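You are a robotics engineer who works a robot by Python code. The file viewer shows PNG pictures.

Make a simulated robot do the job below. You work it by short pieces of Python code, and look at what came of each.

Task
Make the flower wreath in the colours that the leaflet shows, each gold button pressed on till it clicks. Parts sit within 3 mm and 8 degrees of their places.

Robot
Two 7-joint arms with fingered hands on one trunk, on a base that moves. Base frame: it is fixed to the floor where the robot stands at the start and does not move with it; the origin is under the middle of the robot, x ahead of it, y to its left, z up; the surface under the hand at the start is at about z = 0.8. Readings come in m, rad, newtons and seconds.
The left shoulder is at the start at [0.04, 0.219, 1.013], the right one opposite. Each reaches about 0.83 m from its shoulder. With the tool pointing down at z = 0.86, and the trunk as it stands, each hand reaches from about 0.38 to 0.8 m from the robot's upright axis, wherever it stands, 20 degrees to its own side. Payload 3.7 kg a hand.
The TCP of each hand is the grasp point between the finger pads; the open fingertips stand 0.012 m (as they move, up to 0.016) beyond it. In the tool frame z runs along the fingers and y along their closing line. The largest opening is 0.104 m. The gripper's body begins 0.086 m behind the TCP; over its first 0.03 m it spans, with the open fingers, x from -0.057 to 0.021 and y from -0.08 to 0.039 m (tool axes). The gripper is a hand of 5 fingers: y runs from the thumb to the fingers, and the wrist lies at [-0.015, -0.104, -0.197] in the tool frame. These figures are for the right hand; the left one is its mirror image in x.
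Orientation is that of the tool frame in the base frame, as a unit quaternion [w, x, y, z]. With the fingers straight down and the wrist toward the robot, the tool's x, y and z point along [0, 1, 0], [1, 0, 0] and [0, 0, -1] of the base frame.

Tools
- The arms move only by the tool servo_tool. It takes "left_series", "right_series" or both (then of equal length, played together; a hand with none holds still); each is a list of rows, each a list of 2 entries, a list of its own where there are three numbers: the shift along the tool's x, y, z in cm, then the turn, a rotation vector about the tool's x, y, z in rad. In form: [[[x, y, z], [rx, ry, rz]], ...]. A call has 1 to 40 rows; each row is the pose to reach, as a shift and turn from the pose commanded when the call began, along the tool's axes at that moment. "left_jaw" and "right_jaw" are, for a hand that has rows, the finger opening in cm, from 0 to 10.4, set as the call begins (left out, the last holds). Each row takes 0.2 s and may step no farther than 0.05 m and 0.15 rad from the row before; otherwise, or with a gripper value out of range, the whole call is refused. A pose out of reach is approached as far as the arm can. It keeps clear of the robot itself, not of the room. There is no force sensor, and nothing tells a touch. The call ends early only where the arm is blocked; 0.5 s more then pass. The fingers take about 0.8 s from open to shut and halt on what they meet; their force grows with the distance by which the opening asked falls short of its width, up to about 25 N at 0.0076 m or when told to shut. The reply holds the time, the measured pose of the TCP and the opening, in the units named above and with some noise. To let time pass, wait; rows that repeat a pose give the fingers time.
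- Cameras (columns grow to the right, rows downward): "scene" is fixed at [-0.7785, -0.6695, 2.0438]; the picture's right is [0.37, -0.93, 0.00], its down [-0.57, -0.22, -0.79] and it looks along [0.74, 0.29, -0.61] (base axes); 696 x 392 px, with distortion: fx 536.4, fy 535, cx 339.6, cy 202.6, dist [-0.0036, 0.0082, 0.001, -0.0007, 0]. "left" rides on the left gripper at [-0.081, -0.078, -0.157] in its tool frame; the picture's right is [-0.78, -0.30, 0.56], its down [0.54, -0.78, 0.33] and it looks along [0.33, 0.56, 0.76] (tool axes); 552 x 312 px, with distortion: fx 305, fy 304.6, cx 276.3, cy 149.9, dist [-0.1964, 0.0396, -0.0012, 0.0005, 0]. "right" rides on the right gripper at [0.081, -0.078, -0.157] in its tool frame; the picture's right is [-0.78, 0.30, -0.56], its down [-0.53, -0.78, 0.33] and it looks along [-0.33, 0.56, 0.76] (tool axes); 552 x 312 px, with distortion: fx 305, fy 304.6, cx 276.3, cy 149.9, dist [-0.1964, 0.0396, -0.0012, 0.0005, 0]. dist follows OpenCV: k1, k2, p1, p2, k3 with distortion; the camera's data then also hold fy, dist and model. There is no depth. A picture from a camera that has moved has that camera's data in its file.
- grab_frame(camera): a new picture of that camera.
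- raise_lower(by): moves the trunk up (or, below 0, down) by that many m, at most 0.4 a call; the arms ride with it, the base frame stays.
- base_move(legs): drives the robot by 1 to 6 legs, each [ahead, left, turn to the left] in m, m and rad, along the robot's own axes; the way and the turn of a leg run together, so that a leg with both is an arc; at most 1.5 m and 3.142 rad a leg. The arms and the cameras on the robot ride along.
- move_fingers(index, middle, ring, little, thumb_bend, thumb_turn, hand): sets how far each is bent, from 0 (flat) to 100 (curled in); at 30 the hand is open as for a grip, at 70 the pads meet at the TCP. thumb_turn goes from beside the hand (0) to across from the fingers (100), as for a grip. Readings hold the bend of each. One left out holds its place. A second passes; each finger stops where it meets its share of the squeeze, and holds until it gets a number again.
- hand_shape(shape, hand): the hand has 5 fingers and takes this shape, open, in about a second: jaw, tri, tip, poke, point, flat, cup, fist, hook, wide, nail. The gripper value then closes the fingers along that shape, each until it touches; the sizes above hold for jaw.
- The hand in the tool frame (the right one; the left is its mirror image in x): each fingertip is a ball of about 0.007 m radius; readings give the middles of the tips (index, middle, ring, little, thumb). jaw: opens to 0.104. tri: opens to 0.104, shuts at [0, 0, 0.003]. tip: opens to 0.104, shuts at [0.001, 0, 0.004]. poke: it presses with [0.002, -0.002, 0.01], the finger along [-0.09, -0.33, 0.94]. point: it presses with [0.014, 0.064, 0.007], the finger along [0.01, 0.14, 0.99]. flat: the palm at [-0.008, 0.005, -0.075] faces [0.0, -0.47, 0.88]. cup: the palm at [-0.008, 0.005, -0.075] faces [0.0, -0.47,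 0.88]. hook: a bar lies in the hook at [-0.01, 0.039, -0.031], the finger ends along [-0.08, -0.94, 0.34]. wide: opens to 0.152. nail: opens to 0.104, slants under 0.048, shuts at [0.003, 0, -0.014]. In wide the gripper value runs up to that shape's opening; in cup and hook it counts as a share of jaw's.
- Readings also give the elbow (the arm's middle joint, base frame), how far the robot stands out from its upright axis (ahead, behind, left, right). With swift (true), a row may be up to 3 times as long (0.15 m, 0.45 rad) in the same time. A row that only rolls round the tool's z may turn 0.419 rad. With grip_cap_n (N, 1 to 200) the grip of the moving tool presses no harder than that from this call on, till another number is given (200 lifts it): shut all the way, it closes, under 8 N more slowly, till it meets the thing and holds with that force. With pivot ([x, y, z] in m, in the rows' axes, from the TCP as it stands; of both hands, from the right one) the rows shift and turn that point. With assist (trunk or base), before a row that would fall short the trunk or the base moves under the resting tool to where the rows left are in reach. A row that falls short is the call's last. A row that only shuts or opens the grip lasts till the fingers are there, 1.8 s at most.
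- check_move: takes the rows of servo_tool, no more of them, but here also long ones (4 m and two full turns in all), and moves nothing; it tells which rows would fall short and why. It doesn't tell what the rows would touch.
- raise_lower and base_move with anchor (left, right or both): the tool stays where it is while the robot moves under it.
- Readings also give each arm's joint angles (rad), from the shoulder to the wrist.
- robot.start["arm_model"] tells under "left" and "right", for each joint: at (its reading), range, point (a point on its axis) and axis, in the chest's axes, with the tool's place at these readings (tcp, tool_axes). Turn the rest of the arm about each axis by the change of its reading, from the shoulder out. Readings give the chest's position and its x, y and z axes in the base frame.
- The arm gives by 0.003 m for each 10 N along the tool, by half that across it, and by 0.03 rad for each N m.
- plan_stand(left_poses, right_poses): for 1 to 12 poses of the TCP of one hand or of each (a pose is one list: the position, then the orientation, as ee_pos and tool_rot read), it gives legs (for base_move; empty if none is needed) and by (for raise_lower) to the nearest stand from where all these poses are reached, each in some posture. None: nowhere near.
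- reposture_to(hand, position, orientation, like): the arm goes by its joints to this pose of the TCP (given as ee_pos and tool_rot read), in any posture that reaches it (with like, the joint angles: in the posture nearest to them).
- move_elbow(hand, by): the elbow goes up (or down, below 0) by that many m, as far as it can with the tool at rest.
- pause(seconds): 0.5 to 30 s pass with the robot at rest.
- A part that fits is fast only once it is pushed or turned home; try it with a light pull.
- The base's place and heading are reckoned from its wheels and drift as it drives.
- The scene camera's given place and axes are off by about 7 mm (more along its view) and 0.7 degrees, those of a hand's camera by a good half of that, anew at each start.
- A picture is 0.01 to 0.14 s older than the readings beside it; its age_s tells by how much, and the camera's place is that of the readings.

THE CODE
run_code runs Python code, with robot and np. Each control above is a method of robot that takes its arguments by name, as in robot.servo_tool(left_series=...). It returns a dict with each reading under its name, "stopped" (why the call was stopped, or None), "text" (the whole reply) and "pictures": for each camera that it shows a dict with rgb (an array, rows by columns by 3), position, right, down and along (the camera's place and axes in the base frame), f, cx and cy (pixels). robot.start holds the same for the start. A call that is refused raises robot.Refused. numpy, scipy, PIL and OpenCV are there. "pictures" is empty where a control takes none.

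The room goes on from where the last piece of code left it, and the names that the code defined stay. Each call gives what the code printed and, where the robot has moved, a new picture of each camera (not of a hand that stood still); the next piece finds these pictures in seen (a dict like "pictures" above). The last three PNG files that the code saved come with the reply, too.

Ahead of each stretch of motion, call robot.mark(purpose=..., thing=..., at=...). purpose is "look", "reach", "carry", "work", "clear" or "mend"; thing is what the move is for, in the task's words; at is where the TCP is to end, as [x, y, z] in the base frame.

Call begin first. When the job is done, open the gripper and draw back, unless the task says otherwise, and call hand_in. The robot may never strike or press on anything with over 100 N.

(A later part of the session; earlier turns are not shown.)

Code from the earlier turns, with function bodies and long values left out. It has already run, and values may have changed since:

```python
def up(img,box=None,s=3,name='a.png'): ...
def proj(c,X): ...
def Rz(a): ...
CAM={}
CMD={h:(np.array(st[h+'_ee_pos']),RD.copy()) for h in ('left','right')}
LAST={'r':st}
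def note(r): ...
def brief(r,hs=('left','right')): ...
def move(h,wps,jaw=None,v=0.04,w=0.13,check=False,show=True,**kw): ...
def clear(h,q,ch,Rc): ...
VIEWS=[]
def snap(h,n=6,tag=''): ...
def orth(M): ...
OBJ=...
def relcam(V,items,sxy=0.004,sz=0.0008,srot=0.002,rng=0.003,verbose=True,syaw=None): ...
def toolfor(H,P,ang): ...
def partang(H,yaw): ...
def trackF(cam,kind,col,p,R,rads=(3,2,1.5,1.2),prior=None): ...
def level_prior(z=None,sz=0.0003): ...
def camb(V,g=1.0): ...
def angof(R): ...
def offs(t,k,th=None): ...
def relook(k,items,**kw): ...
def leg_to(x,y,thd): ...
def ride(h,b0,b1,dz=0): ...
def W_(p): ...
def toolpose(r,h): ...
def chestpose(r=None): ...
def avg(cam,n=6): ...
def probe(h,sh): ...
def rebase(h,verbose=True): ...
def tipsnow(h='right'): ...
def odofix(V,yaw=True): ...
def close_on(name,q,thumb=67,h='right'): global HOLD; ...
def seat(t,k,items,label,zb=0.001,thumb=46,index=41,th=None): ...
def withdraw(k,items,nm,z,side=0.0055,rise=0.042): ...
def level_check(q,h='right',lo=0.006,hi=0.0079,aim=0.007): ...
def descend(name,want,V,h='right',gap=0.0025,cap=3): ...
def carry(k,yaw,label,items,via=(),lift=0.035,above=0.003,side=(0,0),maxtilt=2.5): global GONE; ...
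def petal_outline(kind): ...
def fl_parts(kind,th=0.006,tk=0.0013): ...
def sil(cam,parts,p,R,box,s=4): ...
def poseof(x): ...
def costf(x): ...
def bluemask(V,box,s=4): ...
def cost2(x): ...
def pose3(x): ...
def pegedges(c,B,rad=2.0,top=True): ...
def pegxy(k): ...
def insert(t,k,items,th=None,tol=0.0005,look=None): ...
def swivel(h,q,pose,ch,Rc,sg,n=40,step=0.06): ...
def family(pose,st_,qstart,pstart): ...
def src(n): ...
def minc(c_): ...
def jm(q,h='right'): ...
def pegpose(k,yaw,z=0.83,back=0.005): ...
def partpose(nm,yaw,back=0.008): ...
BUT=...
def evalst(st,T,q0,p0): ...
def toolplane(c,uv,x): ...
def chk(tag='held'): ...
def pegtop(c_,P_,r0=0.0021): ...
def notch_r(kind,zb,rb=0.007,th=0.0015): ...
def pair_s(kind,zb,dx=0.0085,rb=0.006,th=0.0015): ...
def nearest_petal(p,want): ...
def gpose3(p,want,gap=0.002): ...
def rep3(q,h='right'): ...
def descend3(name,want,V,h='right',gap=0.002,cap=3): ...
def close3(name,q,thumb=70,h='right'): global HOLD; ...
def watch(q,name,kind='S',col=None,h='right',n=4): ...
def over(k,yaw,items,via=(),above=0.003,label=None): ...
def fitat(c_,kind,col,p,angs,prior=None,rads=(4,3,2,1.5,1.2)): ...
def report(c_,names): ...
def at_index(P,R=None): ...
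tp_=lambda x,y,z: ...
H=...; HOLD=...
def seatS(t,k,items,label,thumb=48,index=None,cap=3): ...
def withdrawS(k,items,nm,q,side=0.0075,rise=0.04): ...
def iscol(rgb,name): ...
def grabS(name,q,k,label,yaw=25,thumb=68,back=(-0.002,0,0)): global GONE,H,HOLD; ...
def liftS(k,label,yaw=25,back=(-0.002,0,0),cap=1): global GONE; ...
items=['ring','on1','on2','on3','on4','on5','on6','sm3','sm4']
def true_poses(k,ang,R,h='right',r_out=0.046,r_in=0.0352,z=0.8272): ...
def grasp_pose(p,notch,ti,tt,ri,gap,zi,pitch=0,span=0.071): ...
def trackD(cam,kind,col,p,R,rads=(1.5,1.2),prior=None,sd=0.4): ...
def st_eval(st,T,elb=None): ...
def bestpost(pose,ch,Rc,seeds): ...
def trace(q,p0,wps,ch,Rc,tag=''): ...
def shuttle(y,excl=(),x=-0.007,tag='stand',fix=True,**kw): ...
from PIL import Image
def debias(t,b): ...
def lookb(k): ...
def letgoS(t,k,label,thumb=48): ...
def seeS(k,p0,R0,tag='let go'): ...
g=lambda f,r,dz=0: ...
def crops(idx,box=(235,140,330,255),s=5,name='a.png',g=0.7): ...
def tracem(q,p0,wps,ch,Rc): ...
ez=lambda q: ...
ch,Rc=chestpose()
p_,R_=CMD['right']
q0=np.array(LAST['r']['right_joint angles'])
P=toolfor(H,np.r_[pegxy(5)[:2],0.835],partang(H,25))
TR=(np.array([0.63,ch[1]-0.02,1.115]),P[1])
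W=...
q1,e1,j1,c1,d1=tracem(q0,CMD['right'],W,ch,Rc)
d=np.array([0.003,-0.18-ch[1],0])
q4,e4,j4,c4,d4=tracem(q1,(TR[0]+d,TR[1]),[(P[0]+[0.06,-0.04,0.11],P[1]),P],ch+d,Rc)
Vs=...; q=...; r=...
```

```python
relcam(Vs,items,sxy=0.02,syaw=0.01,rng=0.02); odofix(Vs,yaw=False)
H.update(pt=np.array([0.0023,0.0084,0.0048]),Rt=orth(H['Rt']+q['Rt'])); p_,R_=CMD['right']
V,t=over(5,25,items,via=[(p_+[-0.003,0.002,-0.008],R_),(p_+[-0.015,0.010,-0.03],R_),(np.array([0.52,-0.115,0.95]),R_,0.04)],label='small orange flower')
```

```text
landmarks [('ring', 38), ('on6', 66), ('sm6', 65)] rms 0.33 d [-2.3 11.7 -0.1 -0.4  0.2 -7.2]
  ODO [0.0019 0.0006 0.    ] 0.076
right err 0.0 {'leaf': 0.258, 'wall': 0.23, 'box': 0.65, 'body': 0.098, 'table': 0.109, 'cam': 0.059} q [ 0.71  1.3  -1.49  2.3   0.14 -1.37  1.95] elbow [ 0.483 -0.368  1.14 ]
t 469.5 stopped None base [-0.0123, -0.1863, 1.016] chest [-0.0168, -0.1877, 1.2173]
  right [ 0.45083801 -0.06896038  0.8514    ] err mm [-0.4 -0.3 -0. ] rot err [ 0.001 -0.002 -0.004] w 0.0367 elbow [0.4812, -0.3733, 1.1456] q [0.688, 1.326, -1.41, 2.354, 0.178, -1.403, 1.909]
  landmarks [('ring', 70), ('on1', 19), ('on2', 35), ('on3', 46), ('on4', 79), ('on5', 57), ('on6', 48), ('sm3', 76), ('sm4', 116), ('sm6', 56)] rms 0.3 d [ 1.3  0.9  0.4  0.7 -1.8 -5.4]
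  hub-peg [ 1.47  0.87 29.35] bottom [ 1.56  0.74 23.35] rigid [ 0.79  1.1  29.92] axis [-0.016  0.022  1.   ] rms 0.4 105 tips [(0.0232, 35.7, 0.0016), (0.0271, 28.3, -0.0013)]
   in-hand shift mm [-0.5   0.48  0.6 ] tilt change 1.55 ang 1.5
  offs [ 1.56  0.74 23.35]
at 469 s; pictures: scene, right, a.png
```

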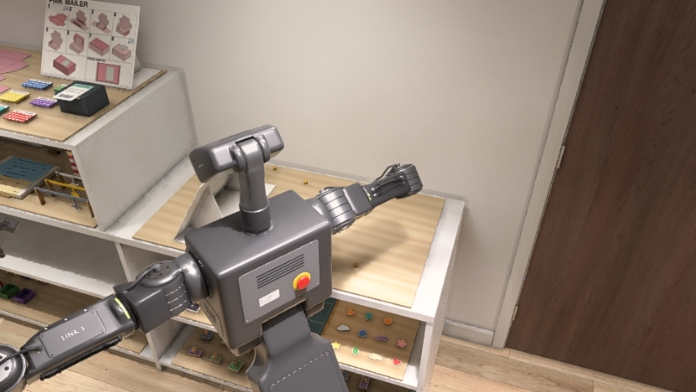

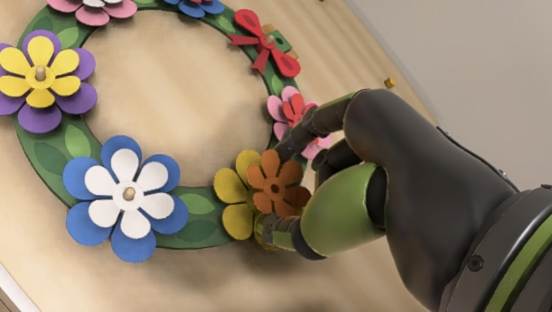

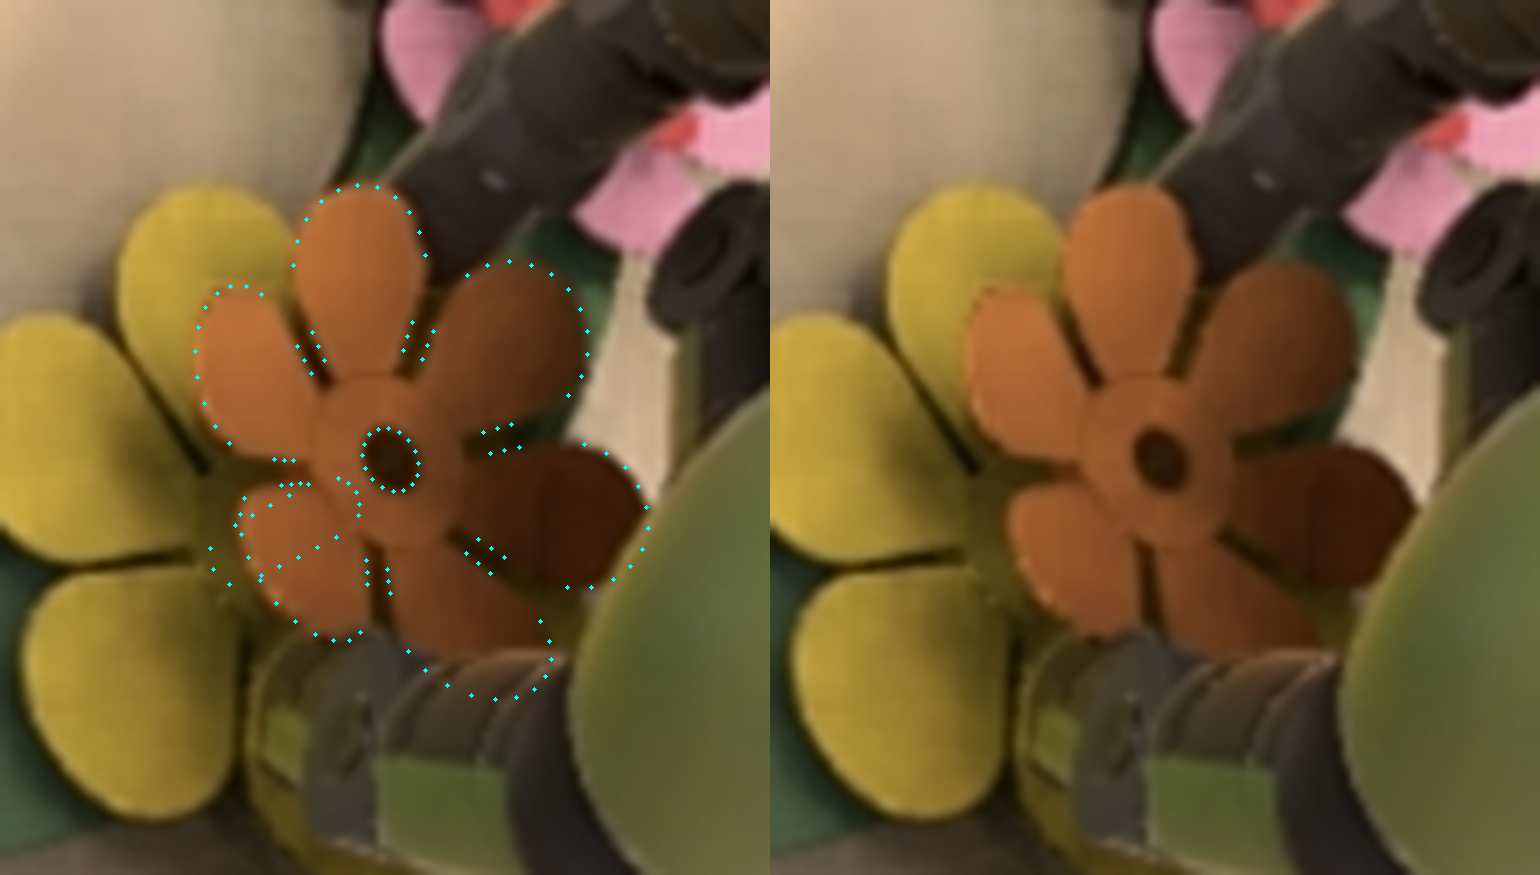

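```python
odofix(V); V,t=relook(5,items); H.update(pt=(t['pt']+H['pt'])/2,Rt=t['Rt'])
V,t=insert(t,5,items,tol=0.00045)
```

```text
ODO [0.0036 0.0039 0.    ] -0.234
  landmarks [('ring', 69), ('on1', 19), ('on2', 34), ('on3', 46), ('on4', 80), ('on5', 58), ('on6', 50), ('sm3', 75), ('sm4', 115), ('sm6', 57)] rms 0.31 d [-0.1 -0.   0.4  0.3 -1.8 -0.6]
  hub-peg [ 1.89  0.76 28.83] bottom [ 2.01  0.63 22.83] rigid [ 1.41  0.85 29.39] axis [-0.021  0.021  1.   ] rms 0.43 106 tips [(0.0245, 35.8, 0.002), (0.0258, 27.3, -0.0007)]
   in-hand shift mm [-0.29  0.35  0.58] tilt change 0.3 ang 1.5
  landmarks [('ring', 71), ('on1', 17), ('on2', 32), ('on3', 49), ('on4', 78), ('on5', 51), ('on6', 47), ('sm3', 80), ('sm4', 114), ('sm6', 57)] rms 0.3 d [-0.3 -0.1 -0.5  0.3 -2.4 -1.5]
  hub-peg [ 0.96  0.85 26.98] bottom [ 1.1   0.77 20.99] rigid [ 0.41  0.96 27.61] axis [-0.024  0.013  1.   ] rms 0.4 108 tips [(0.0246, 36.1, 0.003), (0.0258, 27.0, 0.0008)]
   in-hand shift mm [-0.34  0.4   0.65] tilt change 0.51 ang 1.5
  landmarks [('ring', 72), ('on1', 17), ('on2', 30), ('on3', 49), ('on4', 78), ('on5', 48), ('on6', 48), ('sm3', 83), ('sm4', 115), ('sm6', 61)] rms 0.3 d [-0.1  0.2 -0.1  0.1 -1.3 -1.2]
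  hub-peg [ 0.3  -0.13 26.77] bottom [ 0.44 -0.26 20.77] rigid [-0.01 -0.06 27.12] axis [-0.024  0.021  0.999] rms 0.4 105 tips [(0.0241, 36.1, 0.0029), (0.0261, 27.5, 0.0003)]
   in-hand shift mm [-0.2   0.22  0.36] tilt change 0.45 ang 1.3
  landmarks [('ring', 71), ('on1', 18), ('on2', 30), ('on3', 49), ('on4', 79), ('on5', 48), ('on6', 50), ('sm3', 77), ('sm4', 115), ('sm6', 57)] rms 0.3 d [-0.   0.2  0.   0.1 -2.5 -1. ]
  hub-peg [-0.04  0.2  27.41] bottom [ 0.09  0.06 21.41] rigid [ 0.1   0.18 27.25] axis [-0.022  0.023  0.999] rms 0.41 105 tips [(0.0243, 35.6, 0.0024), (0.026, 27.8, -0.0002)]
   in-hand shift mm [ 0.08 -0.11 -0.16] tilt change 0.15 ang 1.3
  landmarks [('ring', 70), ('on1', 16), ('on2', 23), ('on3', 49), ('on4', 77), ('on5', 46), ('on6', 50), ('sm3', 80), ('sm4', 114), ('sm6', 56)] rms 0.3 d [ 0.4  0.3 -0.1 -0.1 -1.9 -2.1]
  hub-peg [-1.79 -0.4  26.66] bottom [-1.88 -0.59 20.66] rigid [-0.33 -0.48 24.7 ] axis [0.015 0.031 0.999] rms 0.3 103 tips [(0.0249, 34.4, 0.0015), (0.0252, 29.0, -0.0029)]
   in-hand shift mm [ 0.71 -1.14 -2.04] tilt change 2.19 ang 1.3
STOP: shifted in the fingers
at 472 s; pictures: scene, right, a.png
```

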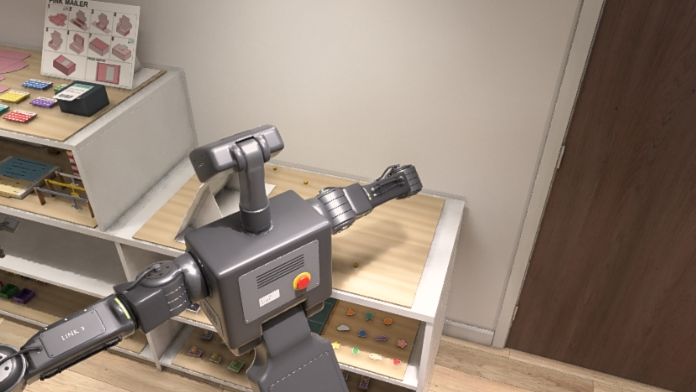

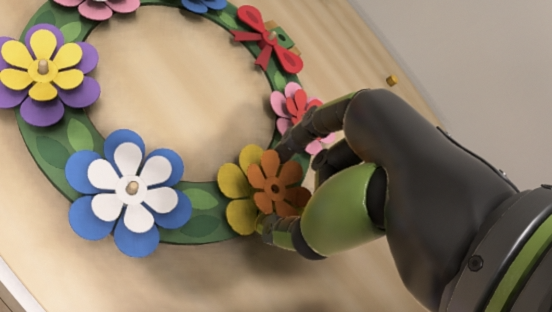

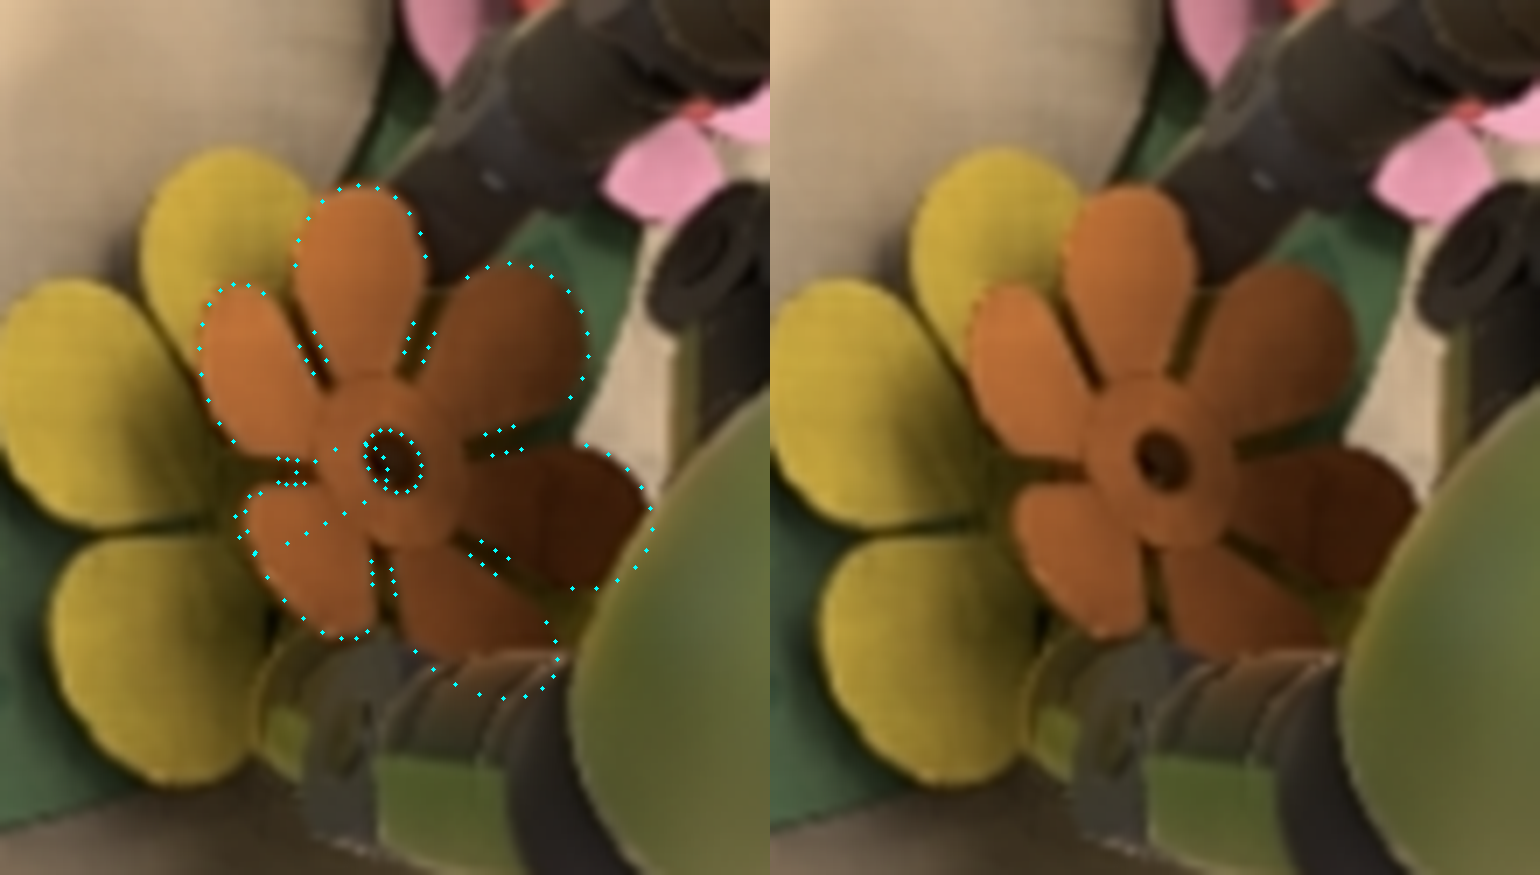

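```python
def fixdepth(t,z):
    ray_=t['pt']-CAM['right'][0]; ray_/=ray_[2]; b=ray_*(t['pt'][2]-z); t['pt']=t['pt']-b; t['p']=t['p']-t['tool'][1]@b; t['slip']=t['pt']-HOLD['pt']; return t
for i in range(len(VIEWS)-12,len(VIEWS)):
    v=VIEWS[i]
    if v['tag'] not in('held','peg5'): continue
    c=camb(v); pt,Rt=c['tool']; tq=trackF(c,'S','orange',pt+Rt@np.array([0.0023,0.0084,0.0046]),Rt@H['Rt'],rads=(3,2,1.5,1.2)); tq['tool']=(pt,Rt); tq['pt']=Rt.T@(tq['p']-pt); z0=tq['pt'][2]; fixdepth(tq,0.0046)
    print(i,v['tag'],'free z %.4f'%z0,'rms %.2f'%tq['rms'],(tq['pt']*1000).round(2),(Rt.T@tq['R'][:,2]).round(3),(offs(tq,5,0.006)*1000).round(2) if v['tag']=='peg5' else '')
crops([-3,-2,-1],box=(258,172,292,206),s=14,g=0.45)
```

```text
329 held free z 0.0062 rms 0.30 [3.13 8.16 4.6 ] [ 0.033  0.013 -0.999] 
330 held free z 0.0059 rms 0.45 [2.54 8.29 4.6 ] [ 0.02   0.045 -0.999] 
331 held free z 0.0048 rms 0.42 [2.3  8.26 4.6 ] [ 0.017  0.059 -0.998] 
332 held free z 0.0049 rms 0.26 [2.36 8.31 4.6 ] [ 0.036  0.065 -0.997] 
334 held free z 0.0047 rms 0.41 [2.34 8.5  4.6 ] [ 0.032  0.082 -0.996] 
335 peg5 free z 0.0054 rms 0.40 [2.2  8.45 4.6 ] [ 0.049  0.073 -0.996] [ 0.96  0.89 24.12]
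336 peg5 free z 0.0053 rms 0.40 [2.2  8.46 4.6 ] [ 0.049  0.073 -0.996] [ 0.91  0.87 24.16]
337 peg5 free z 0.0063 rms 0.40 [2.18 8.53 4.6 ] [ 0.044  0.061 -0.997] [-0.2   1.1  22.67]
338 peg5 free z 0.0064 rms 0.40 [2.17 8.54 4.6 ] [ 0.051  0.065 -0.997] [-0.89  0.08 22.49]
339 peg5 free z 0.0060 rms 0.41 [2.18 8.5  4.6 ] [ 0.051  0.067 -0.996] [-0.98  0.33 22.8 ]
340 peg5 free z 0.0035 rms 0.31 [1.89 8.41 4.6 ] [ 0.048  0.112 -0.993] [-1.57 -0.73 20.16]
at 472 s; pictures: a.png
```

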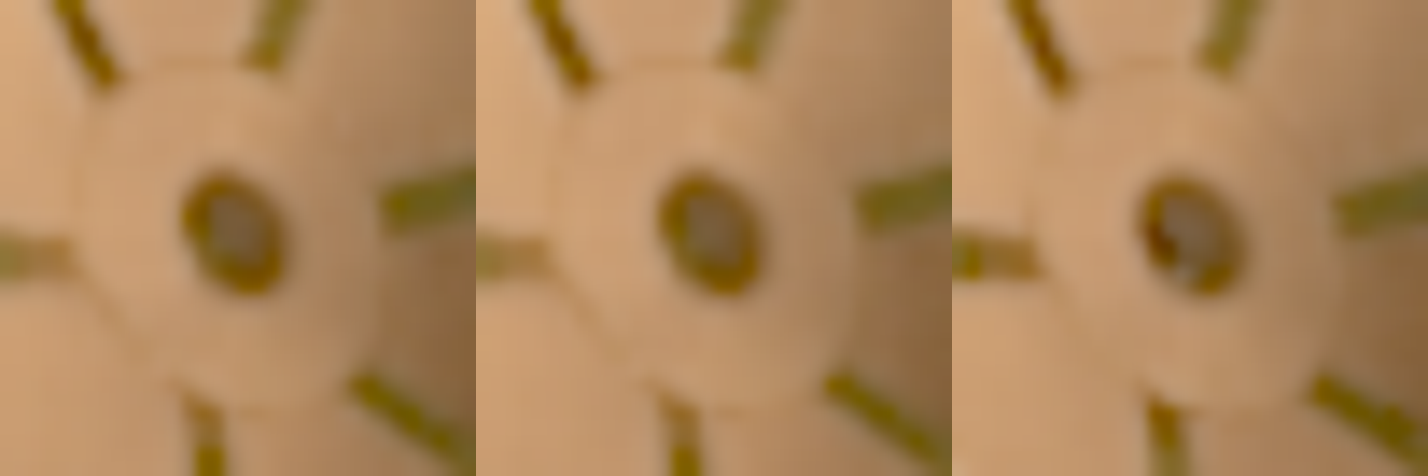

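```python
def lookz(k,z):
    def f():
        V,t=relook(k,items)
        if t is not None: t=fixdepth(t,z); print('    fixed-depth offs',(offs(t,k,HOLD['th'])*1000).round(2),'pt',(t['pt']*1000).round(2))
        return V,t
    return f
t=fixdepth(t,0.0042); H.update(pt=t['pt'],Rt=t['Rt']); o=offs(t,5,0.006); print(o*1000); p,R=CMD['right']
r=move('right',[(p+np.r_[-0.88*o[:2],0.0003],R)],show=False); V,t=lookz(5,0.0042)()
```

```text
[-1.78929192 -0.61475243 20.54785507]
  landmarks [('ring', 71), ('on1', 16), ('on2', 25), ('on3', 47), ('on4', 79), ('on5', 50), ('on6', 49), ('sm3', 80), ('sm4', 116), ('sm6', 58)] rms 0.3 d [-0.1  0.   0.8 -0.4 -2.3 -2.1]
  hub-peg [-0.4   0.12 27.6 ] bottom [-0.54 -0.11 21.61] rigid [ 0.17  0.02 26.94] axis [0.023 0.039 0.999] rms 0.28 102 tips [(0.0259, 33.6, 0.0004), (0.0241, 30.0, -0.0046)]
   in-hand shift mm [ 0.34 -0.43 -0.69] tilt change 0.61 ang 1.1
    fixed-depth offs [-0.03 -0.25 20.94] pt [2.07 8.17 4.2 ]
at 472 s; pictures: scene, a.png
```

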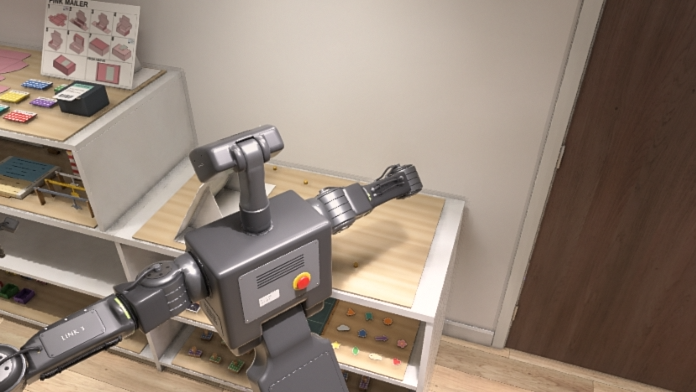

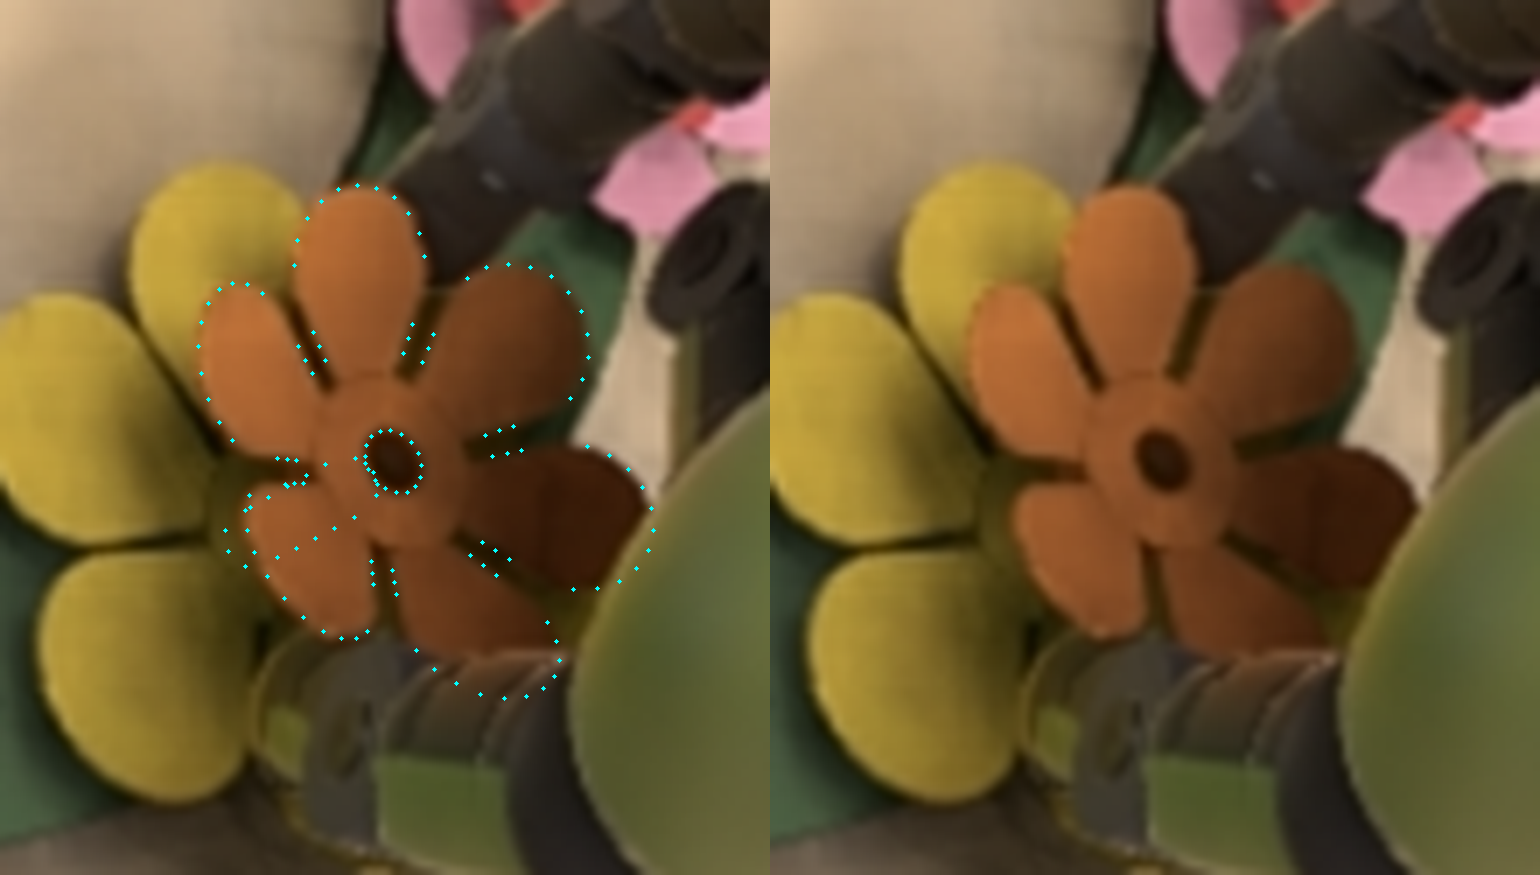

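```python
H.update(pt=t['pt'],Rt=t['Rt']); p,R=CMD['right']; c_=np.array([0.0005,0.00055])
r=move('right',[(p+np.r_[c_,-0.0012],R),(p+np.r_[c_,-0.0031],R)],show=False); V,t=lookz(5,0.0040)(); print(LAST['r']['right_bend'])
```

```text
landmarks [('ring', 74), ('on1', 14), ('on2', 19), ('on3', 47), ('on4', 78), ('on5', 47), ('on6', 47), ('sm3', 79), ('sm4', 115), ('sm6', 55)] rms 0.3 d [-0.1 -0.5 -0.2  0.3 -1.8 -1.4]
  hub-peg [ 0.78  0.37 23.42] bottom [ 0.72  0.18 17.43] rigid [ 0.61  0.41 23.54] axis [0.01  0.032 0.999] rms 0.3 104 tips [(0.0257, 35.6, 0.0019), (0.0245, 27.7, -0.0025)]
   in-hand shift mm [-0.11  0.13  0.12] tilt change 0.77 ang 1.2
    fixed-depth offs [ 0.48  0.24 17.74] pt [2.12 8.14 4.  ]
[49.0, 100.0, 100.0, 100.0, 64.0, 100.0]
at 473 s; pictures: scene, right, a.png
```

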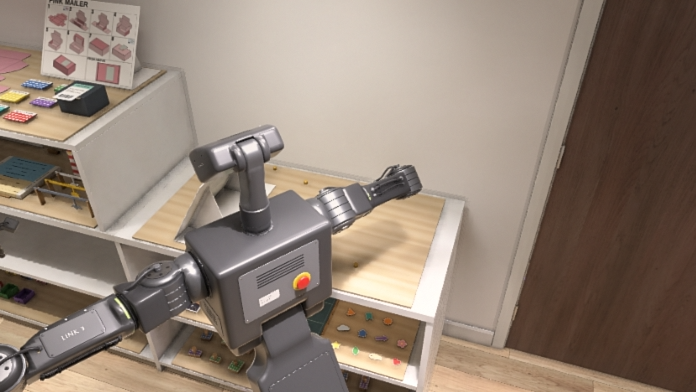

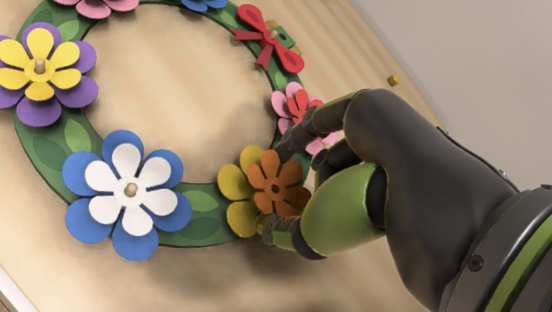

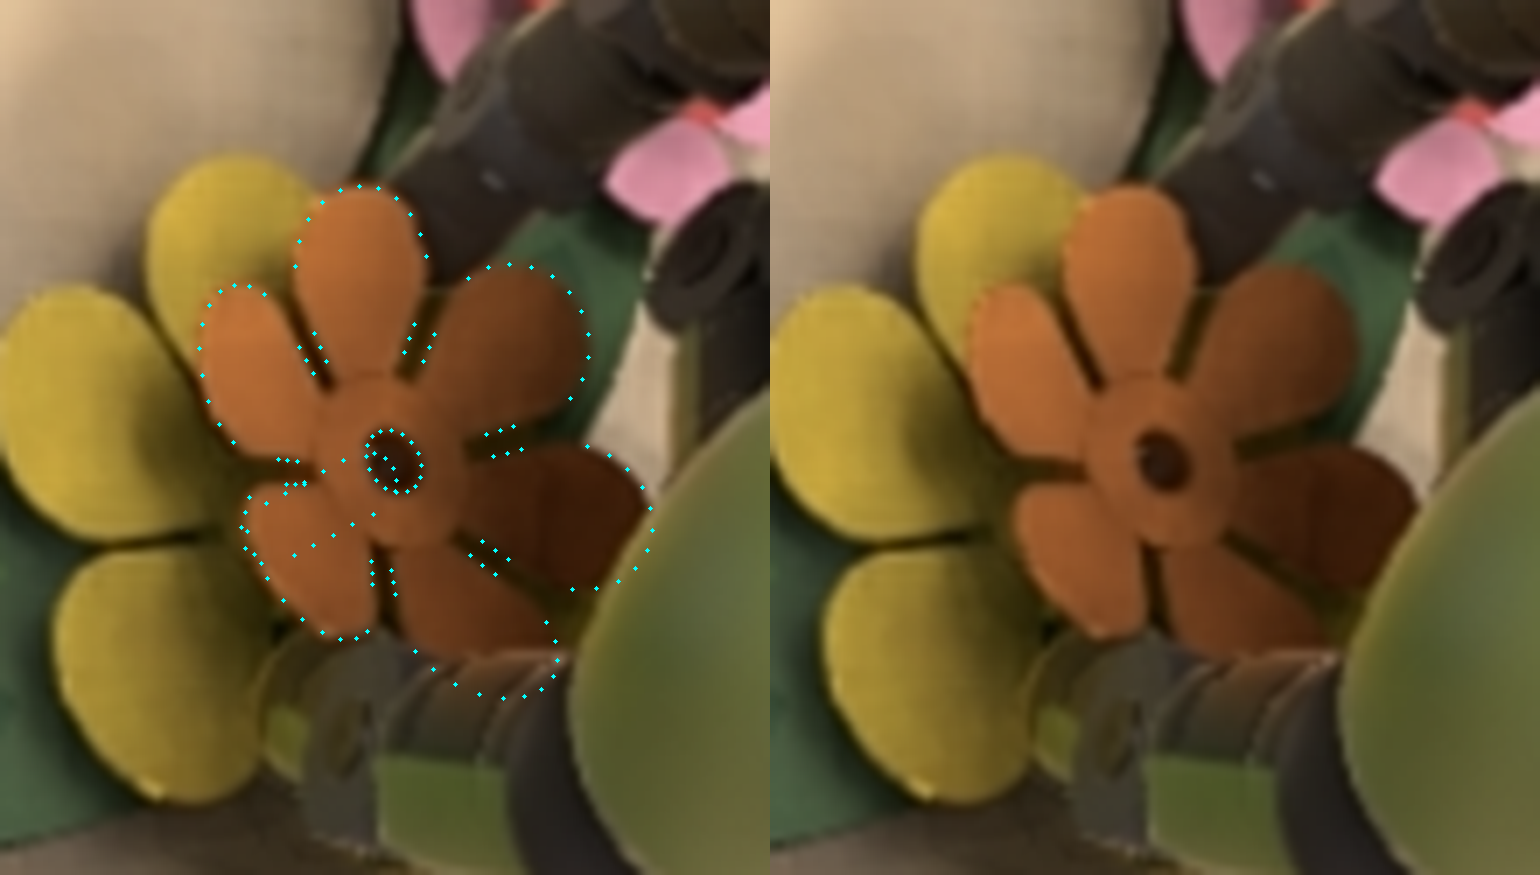

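```python
H.update(pt=t['pt'],Rt=t['Rt']); p,R=CMD['right']; pt,Rt=t['tool']; print((tipsnow()[[0,4]]@Rt.T+pt-pegxy(5)).round(4))
r=move('right',[(p+[-0.0001,0,-0.0028],R,0.004)],grip_cap_n=3,show=False); V,t=lookz(5,0.0040)()
if offs(t,5,0.006)[2]<0.0168: V,q=letgoS(t,5,'small orange flower',thumb=50)
```

```text
[[ 0.0226  0.0158  0.0247]
 [-0.0206 -0.0119  0.0215]]
  landmarks [('ring', 71), ('on2', 16), ('on3', 47), ('on4', 79), ('on5', 38), ('on6', 46), ('sm3', 77), ('sm4', 113), ('sm6', 53)] rms 0.3 d [-0.3 -0.4  0.6 -0.2 -1.7 -1.7]
  hub-peg [ 0.69  0.75 20.81] bottom [ 0.89  0.12 14.84] rigid [ 0.27  1.09 20.97] axis [-0.033  0.105  0.994] rms 0.35 101 tips [(0.0258, 35.8, 0.0011), (0.0243, 26.8, -0.0033)]
   in-hand shift mm [-0.49  0.23  0.18] tilt change 4.87 ang 1.2
    fixed-depth offs [ 0.75  0.15 15.01] pt [1.72 8.27 4.  ]
  open 474.8 [49.0, 100.0, 100.0, 100.0, 58.0, 100.0] [0.0072, 0.0331, 0.0054] [0.0018, -0.0245, 0.0041]
  rel peg [ 0.35  0.33 12.94] axis [-0.003 -0.001  1.   ] ang 3.7 rms 0.37 108 tips [(0.0263, 33.5, 0.0081), (0.0319, 19.2, 0.005)]
at 475 s; pictures: scene, right, a.png, b.png
```

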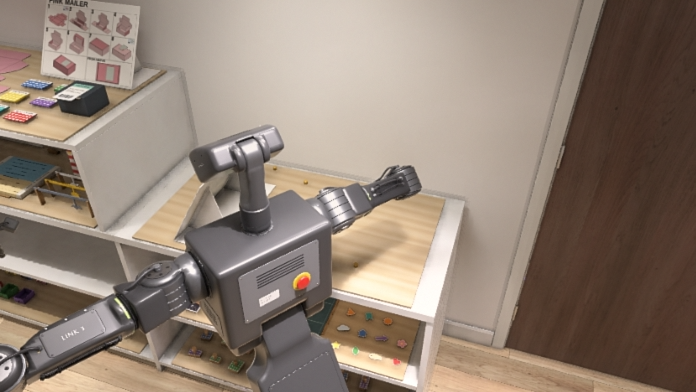

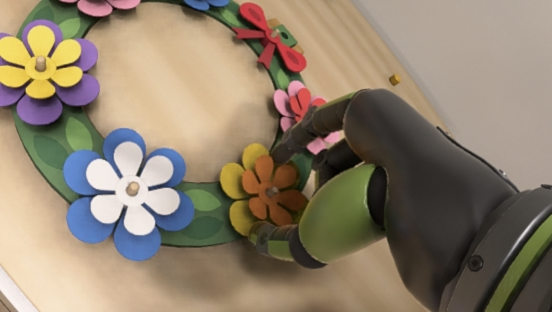

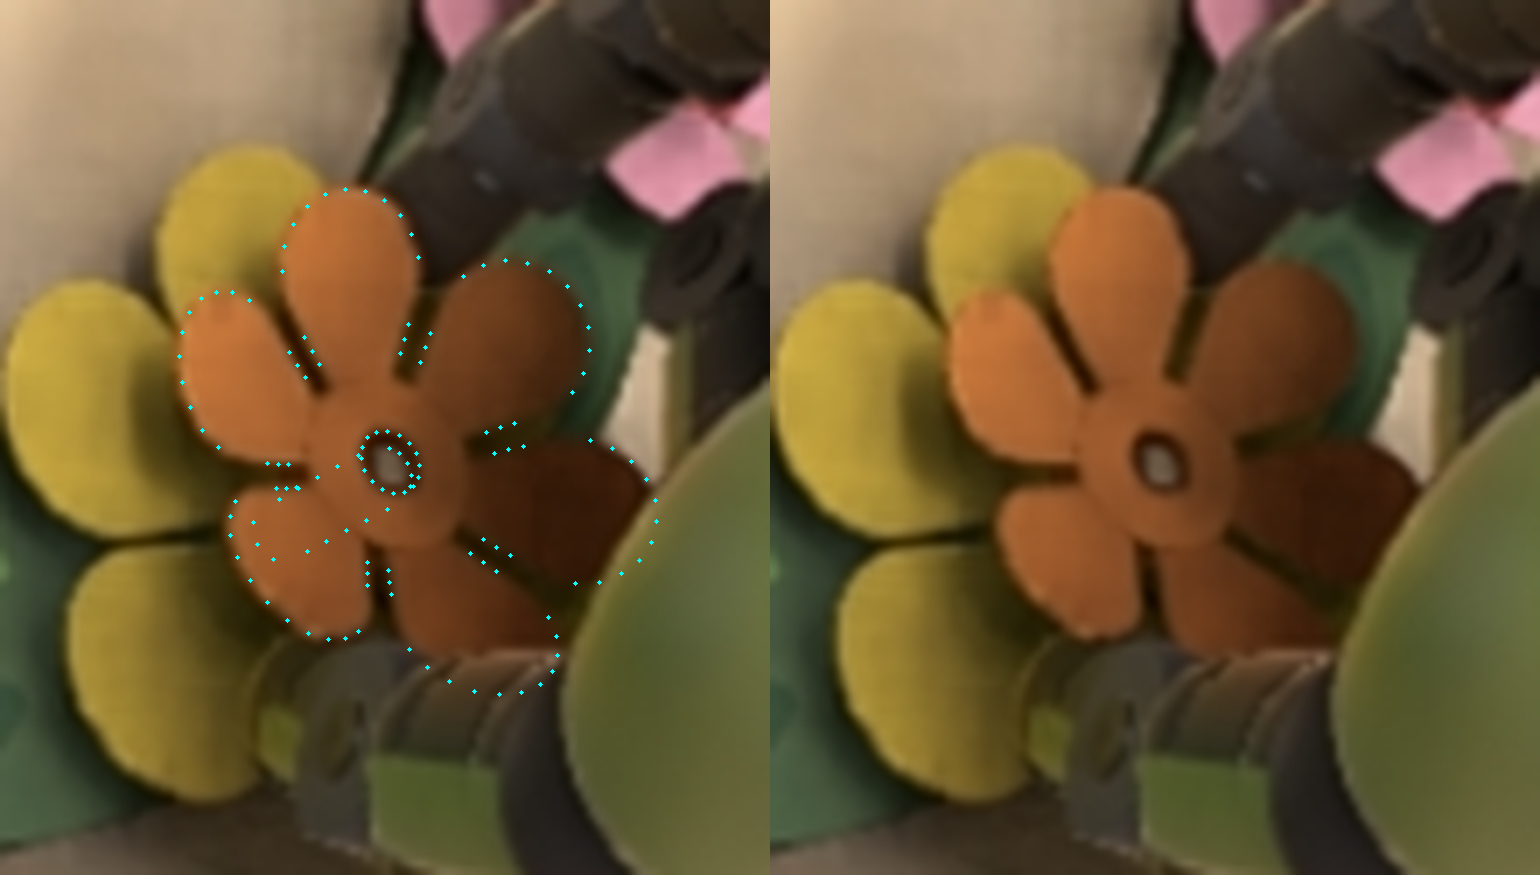

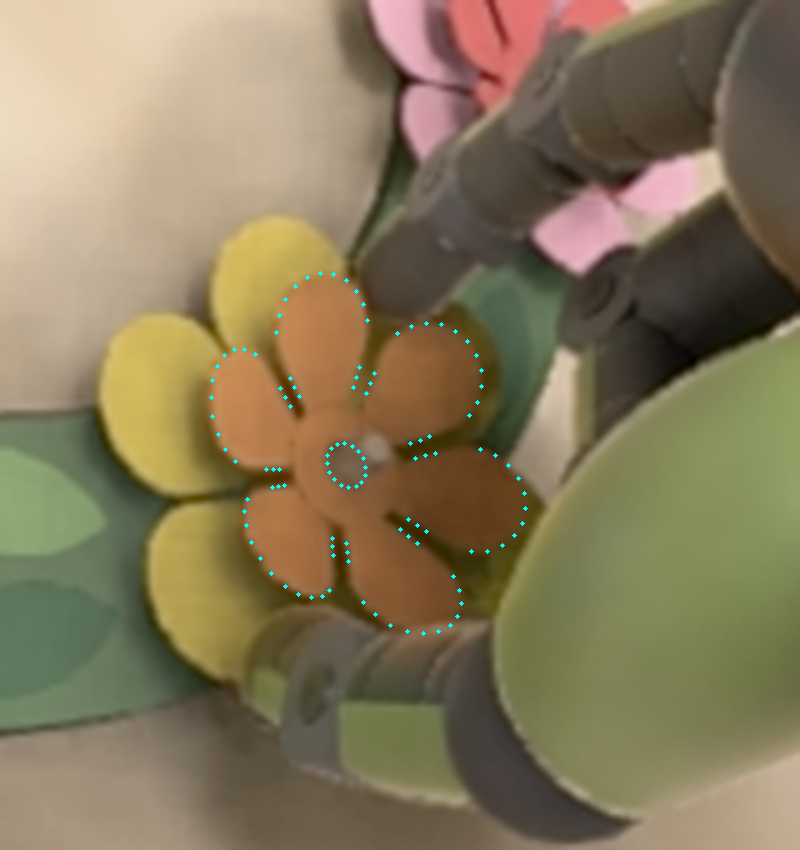

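```python
p_,R_=CMD['right']; u=Rz(32)[:,0]
r=move('right',[(p_+u*0.0005+[0,0,0.003],R_),(p_+u*0.001+[0,0,0.014],R_,0.014),(p_+[0,-0.005,0.045],R_,0.03)],grip_cap_n=200,show=False)
V=snap('right',10,'placed S5'); relcam(V,[n for n in items if n!='on5']); c_=camb(V)
q2=trackF(c_,'S','orange',np.r_[pegxy(5)[:2],0.8301],q['R'],prior=level_prior(0.8301,0.0003)); OBJ['sm5']=['S','orange',np.r_[q2['p'][:2],0.8301,np.radians(angof(q2['R']))]]; items.append('sm5')
report(c_,[n for n in items if n!='ring']); up(V['rgb'],None,2,'c.png'); print(LAST['r']['right_bend'])
```

```text
landmarks [('ring', 98), ('on1', 37), ('on2', 51), ('on3', 49), ('on4', 77), ('on6', 58), ('sm3', 82), ('sm4', 118), ('sm6', 75), ('sm1', 32), ('sm2', 87)] rms 0.27 d [-0.3 -0.1 -0.   0.8 -3.  -1.3]
  on1 [ 0.1 -0.6  6.3] ang -0.1 was 0.3 rms 0.24 45
  on2 [-0.2  0.1  6.3] ang 3.0 was 3.3 rms 0.31 53
  on3 [0.1 0.3 6.4] ang 2.5 was 2.4 rms 0.28 49
  on4 [-0.2  0.2  6.8] ang 0.7 was 0.9 rms 0.34 78
  on5 [-0.   0.2  6.7] ang 2.0 was 2.0 rms 0.27 61
  on6 [0.3 0.3 6.3] ang -1.2 was -0.7 rms 0.33 55
  sm3 [ 0.1  0.4 12.4] ang 4.1 was 4.1 rms 0.22 84
  sm4 [ 0.3  0.1 12.9] ang 2.2 was 2.2 rms 0.24 118
  sm6 [ 0.1  0.1 12.4] ang 1.7 was 2.0 rms 0.34 77
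  sm1 [ 0.1 -0.3 12.4] ang -0.2 was 0.3 rms 0.24 68
  sm2 [ 0.1  0.3 12.4] ang 3.0 was 3.0 rms 0.21 87
  sm5 [ 0.8  0.4 12.4] ang 3.7 was 3.7 rms 0.32 113
[49.0, 100.0, 100.0, 100.0, 50.0, 100.0]
at 476 s; pictures: scene, right, c.png
```

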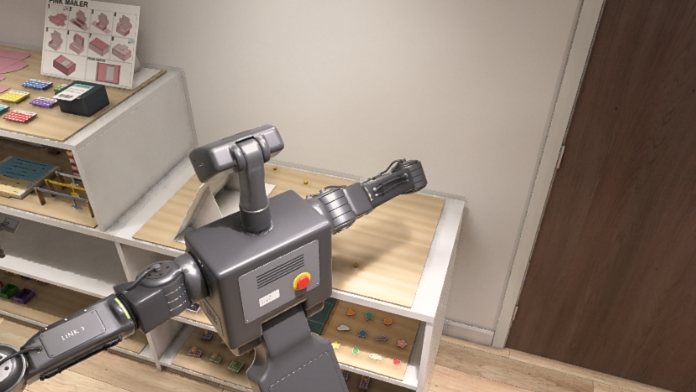

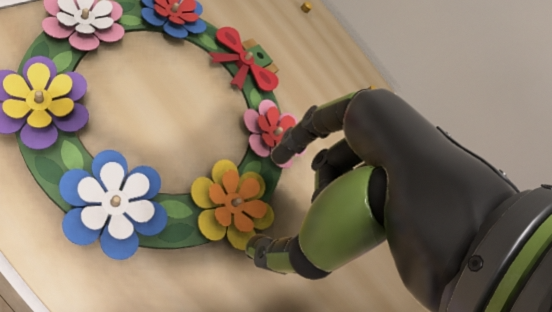

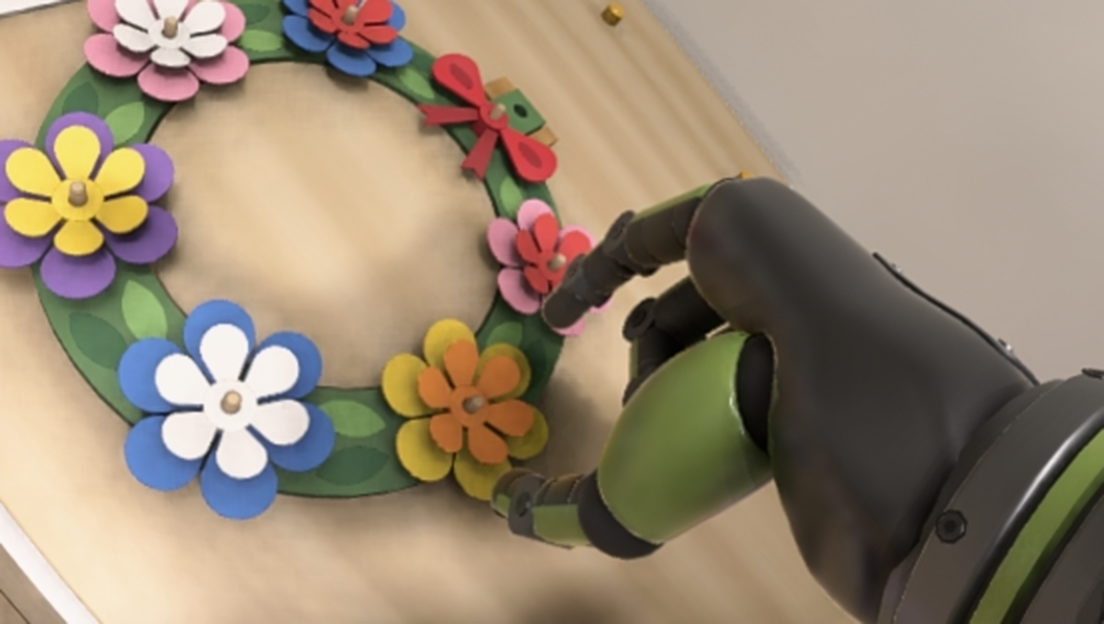

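```python
cands=[]
for i,v in enumerate(VIEWS):
    try: c=camb(v)
    except Exception as e: continue
    for b,xy in BUT.items():
        X=np.r_[xy,0.815]; dd=X-c['position']; z=dd@c['along']
        if z<0.05: continue
        u=proj(c,X)
        if 20<u[0]<532 and 20<u[1]<292 and abs(dd@c['right'])/z<1.0:
            x0,y0=int(u[0])-16,int(u[1])-16; m=iscol(v['rgb'][y0:y0+32,x0:x0+32].astype(float),'gold')
            if m.sum()>60: cands.append((round(float(z),3),i,b,u.round(0),int(m.sum()),round(float(np.degrees(np.arcsin(-dd[2]/np.linalg.norm(dd)))))))
cands.sort(key=lambda a:a[0]); 
for c in cands[:30]: print(c)
sel=[]; 
for c in cands:
    if all((c[2]!=s[2]) or abs(c[5]-s[5])>4 or abs(c[1]-s[1])>25 for s in sel): sel.append(c)
    if len(sel)==12: break
ims=[np.asarray(Image.fromarray(VIEWS[i]['rgb']).crop((int(u[0])-22,int(u[1])-22,int(u[0])+22,int(u[1])+22)).resize((352,352),Image.LANCZOS)) for z,i,b,u,n,el in sel]
while len(ims)%4: ims.append(np.zeros_like(ims[0]))
Image.fromarray(np.vstack([np.hstack(ims[j:j+4]) for j in range(0,len(ims),4)])).save('a.png'); print([(s[0],s[1],s[2],s[5]) for s in sel])
```

```text
(0.15, 89, 'b1', array([69., 84.]), 742, 59)
(0.15, 90, 'b1', array([68., 84.]), 743, 59)
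(0.155, 84, 'b1', array([73., 75.]), 708, 58)
(0.155, 85, 'b1', array([73., 75.]), 703, 58)
(0.164, 88, 'b1', array([69., 95.]), 623, 61)
(0.164, 178, 'b7', array([122., 111.]), 448, 63)
(0.166, 179, 'b7', array([122., 112.]), 463, 63)
(0.166, 180, 'b7', array([122., 112.]), 463, 63)
(0.166, 181, 'b7', array([122., 112.]), 461, 63)
(0.166, 182, 'b7', array([122., 112.]), 463, 63)
(0.166, 183, 'b7', array([122., 112.]), 466, 63)
(0.166, 184, 'b7', array([122., 113.]), 471, 63)
(0.167, 173, 'b7', array([126., 107.]), 444, 62)
(0.168, 174, 'b7', array([127., 108.]), 499, 62)
(0.169, 83, 'b1', array([71., 90.]), 607, 61)
(0.177, 177, 'b7', array([116., 126.]), 428, 65)
(0.181, 91, 'b1', array([ 83., 117.]), 543, 65)
(0.182, 172, 'b7', array([121., 119.]), 453, 64)
(0.185, 86, 'b1', array([ 86., 107.]), 526, 63)
(0.185, 87, 'b1', array([ 86., 108.]), 529, 63)
(0.195, 266, 'b5', array([153., 102.]), 366, 58)
(0.195, 267, 'b5', array([153., 102.]), 352, 58)
(0.197, 175, 'b7', array([122., 123.]), 412, 65)
(0.197, 176, 'b7', array([122., 123.]), 411, 65)
(0.202, 130, 'b3', array([165.,  21.]), 431, 45)
(0.202, 131, 'b3', array([165.,  21.]), 425, 45)
(0.202, 132, 'b3', array([165.,  21.]), 438, 45)
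(0.202, 268, 'b5', array([152., 104.]), 353, 58)
(0.203, 133, 'b3', array([163.,  22.]), 422, 45)
(0.203, 134, 'b3', array([163.,  22.]), 412, 45)
[(0.15, 89, 'b1', 59), (0.164, 178, 'b7', 63), (0.181, 91, 'b1', 65), (0.195, 266, 'b5', 58), (0.202, 130, 'b3', 45), (0.206, 269, 'b6', 50), (0.208, 185, 'b7', 58), (0.215, 267, 'b4', 51), (0.233, 128, 'b3', 50), (0.236, 206, 'b2', 45), (0.242, 143, 'b2', 38), (0.25, 185, 'b6', 43)]
at 476 s; pictures: a.png
```

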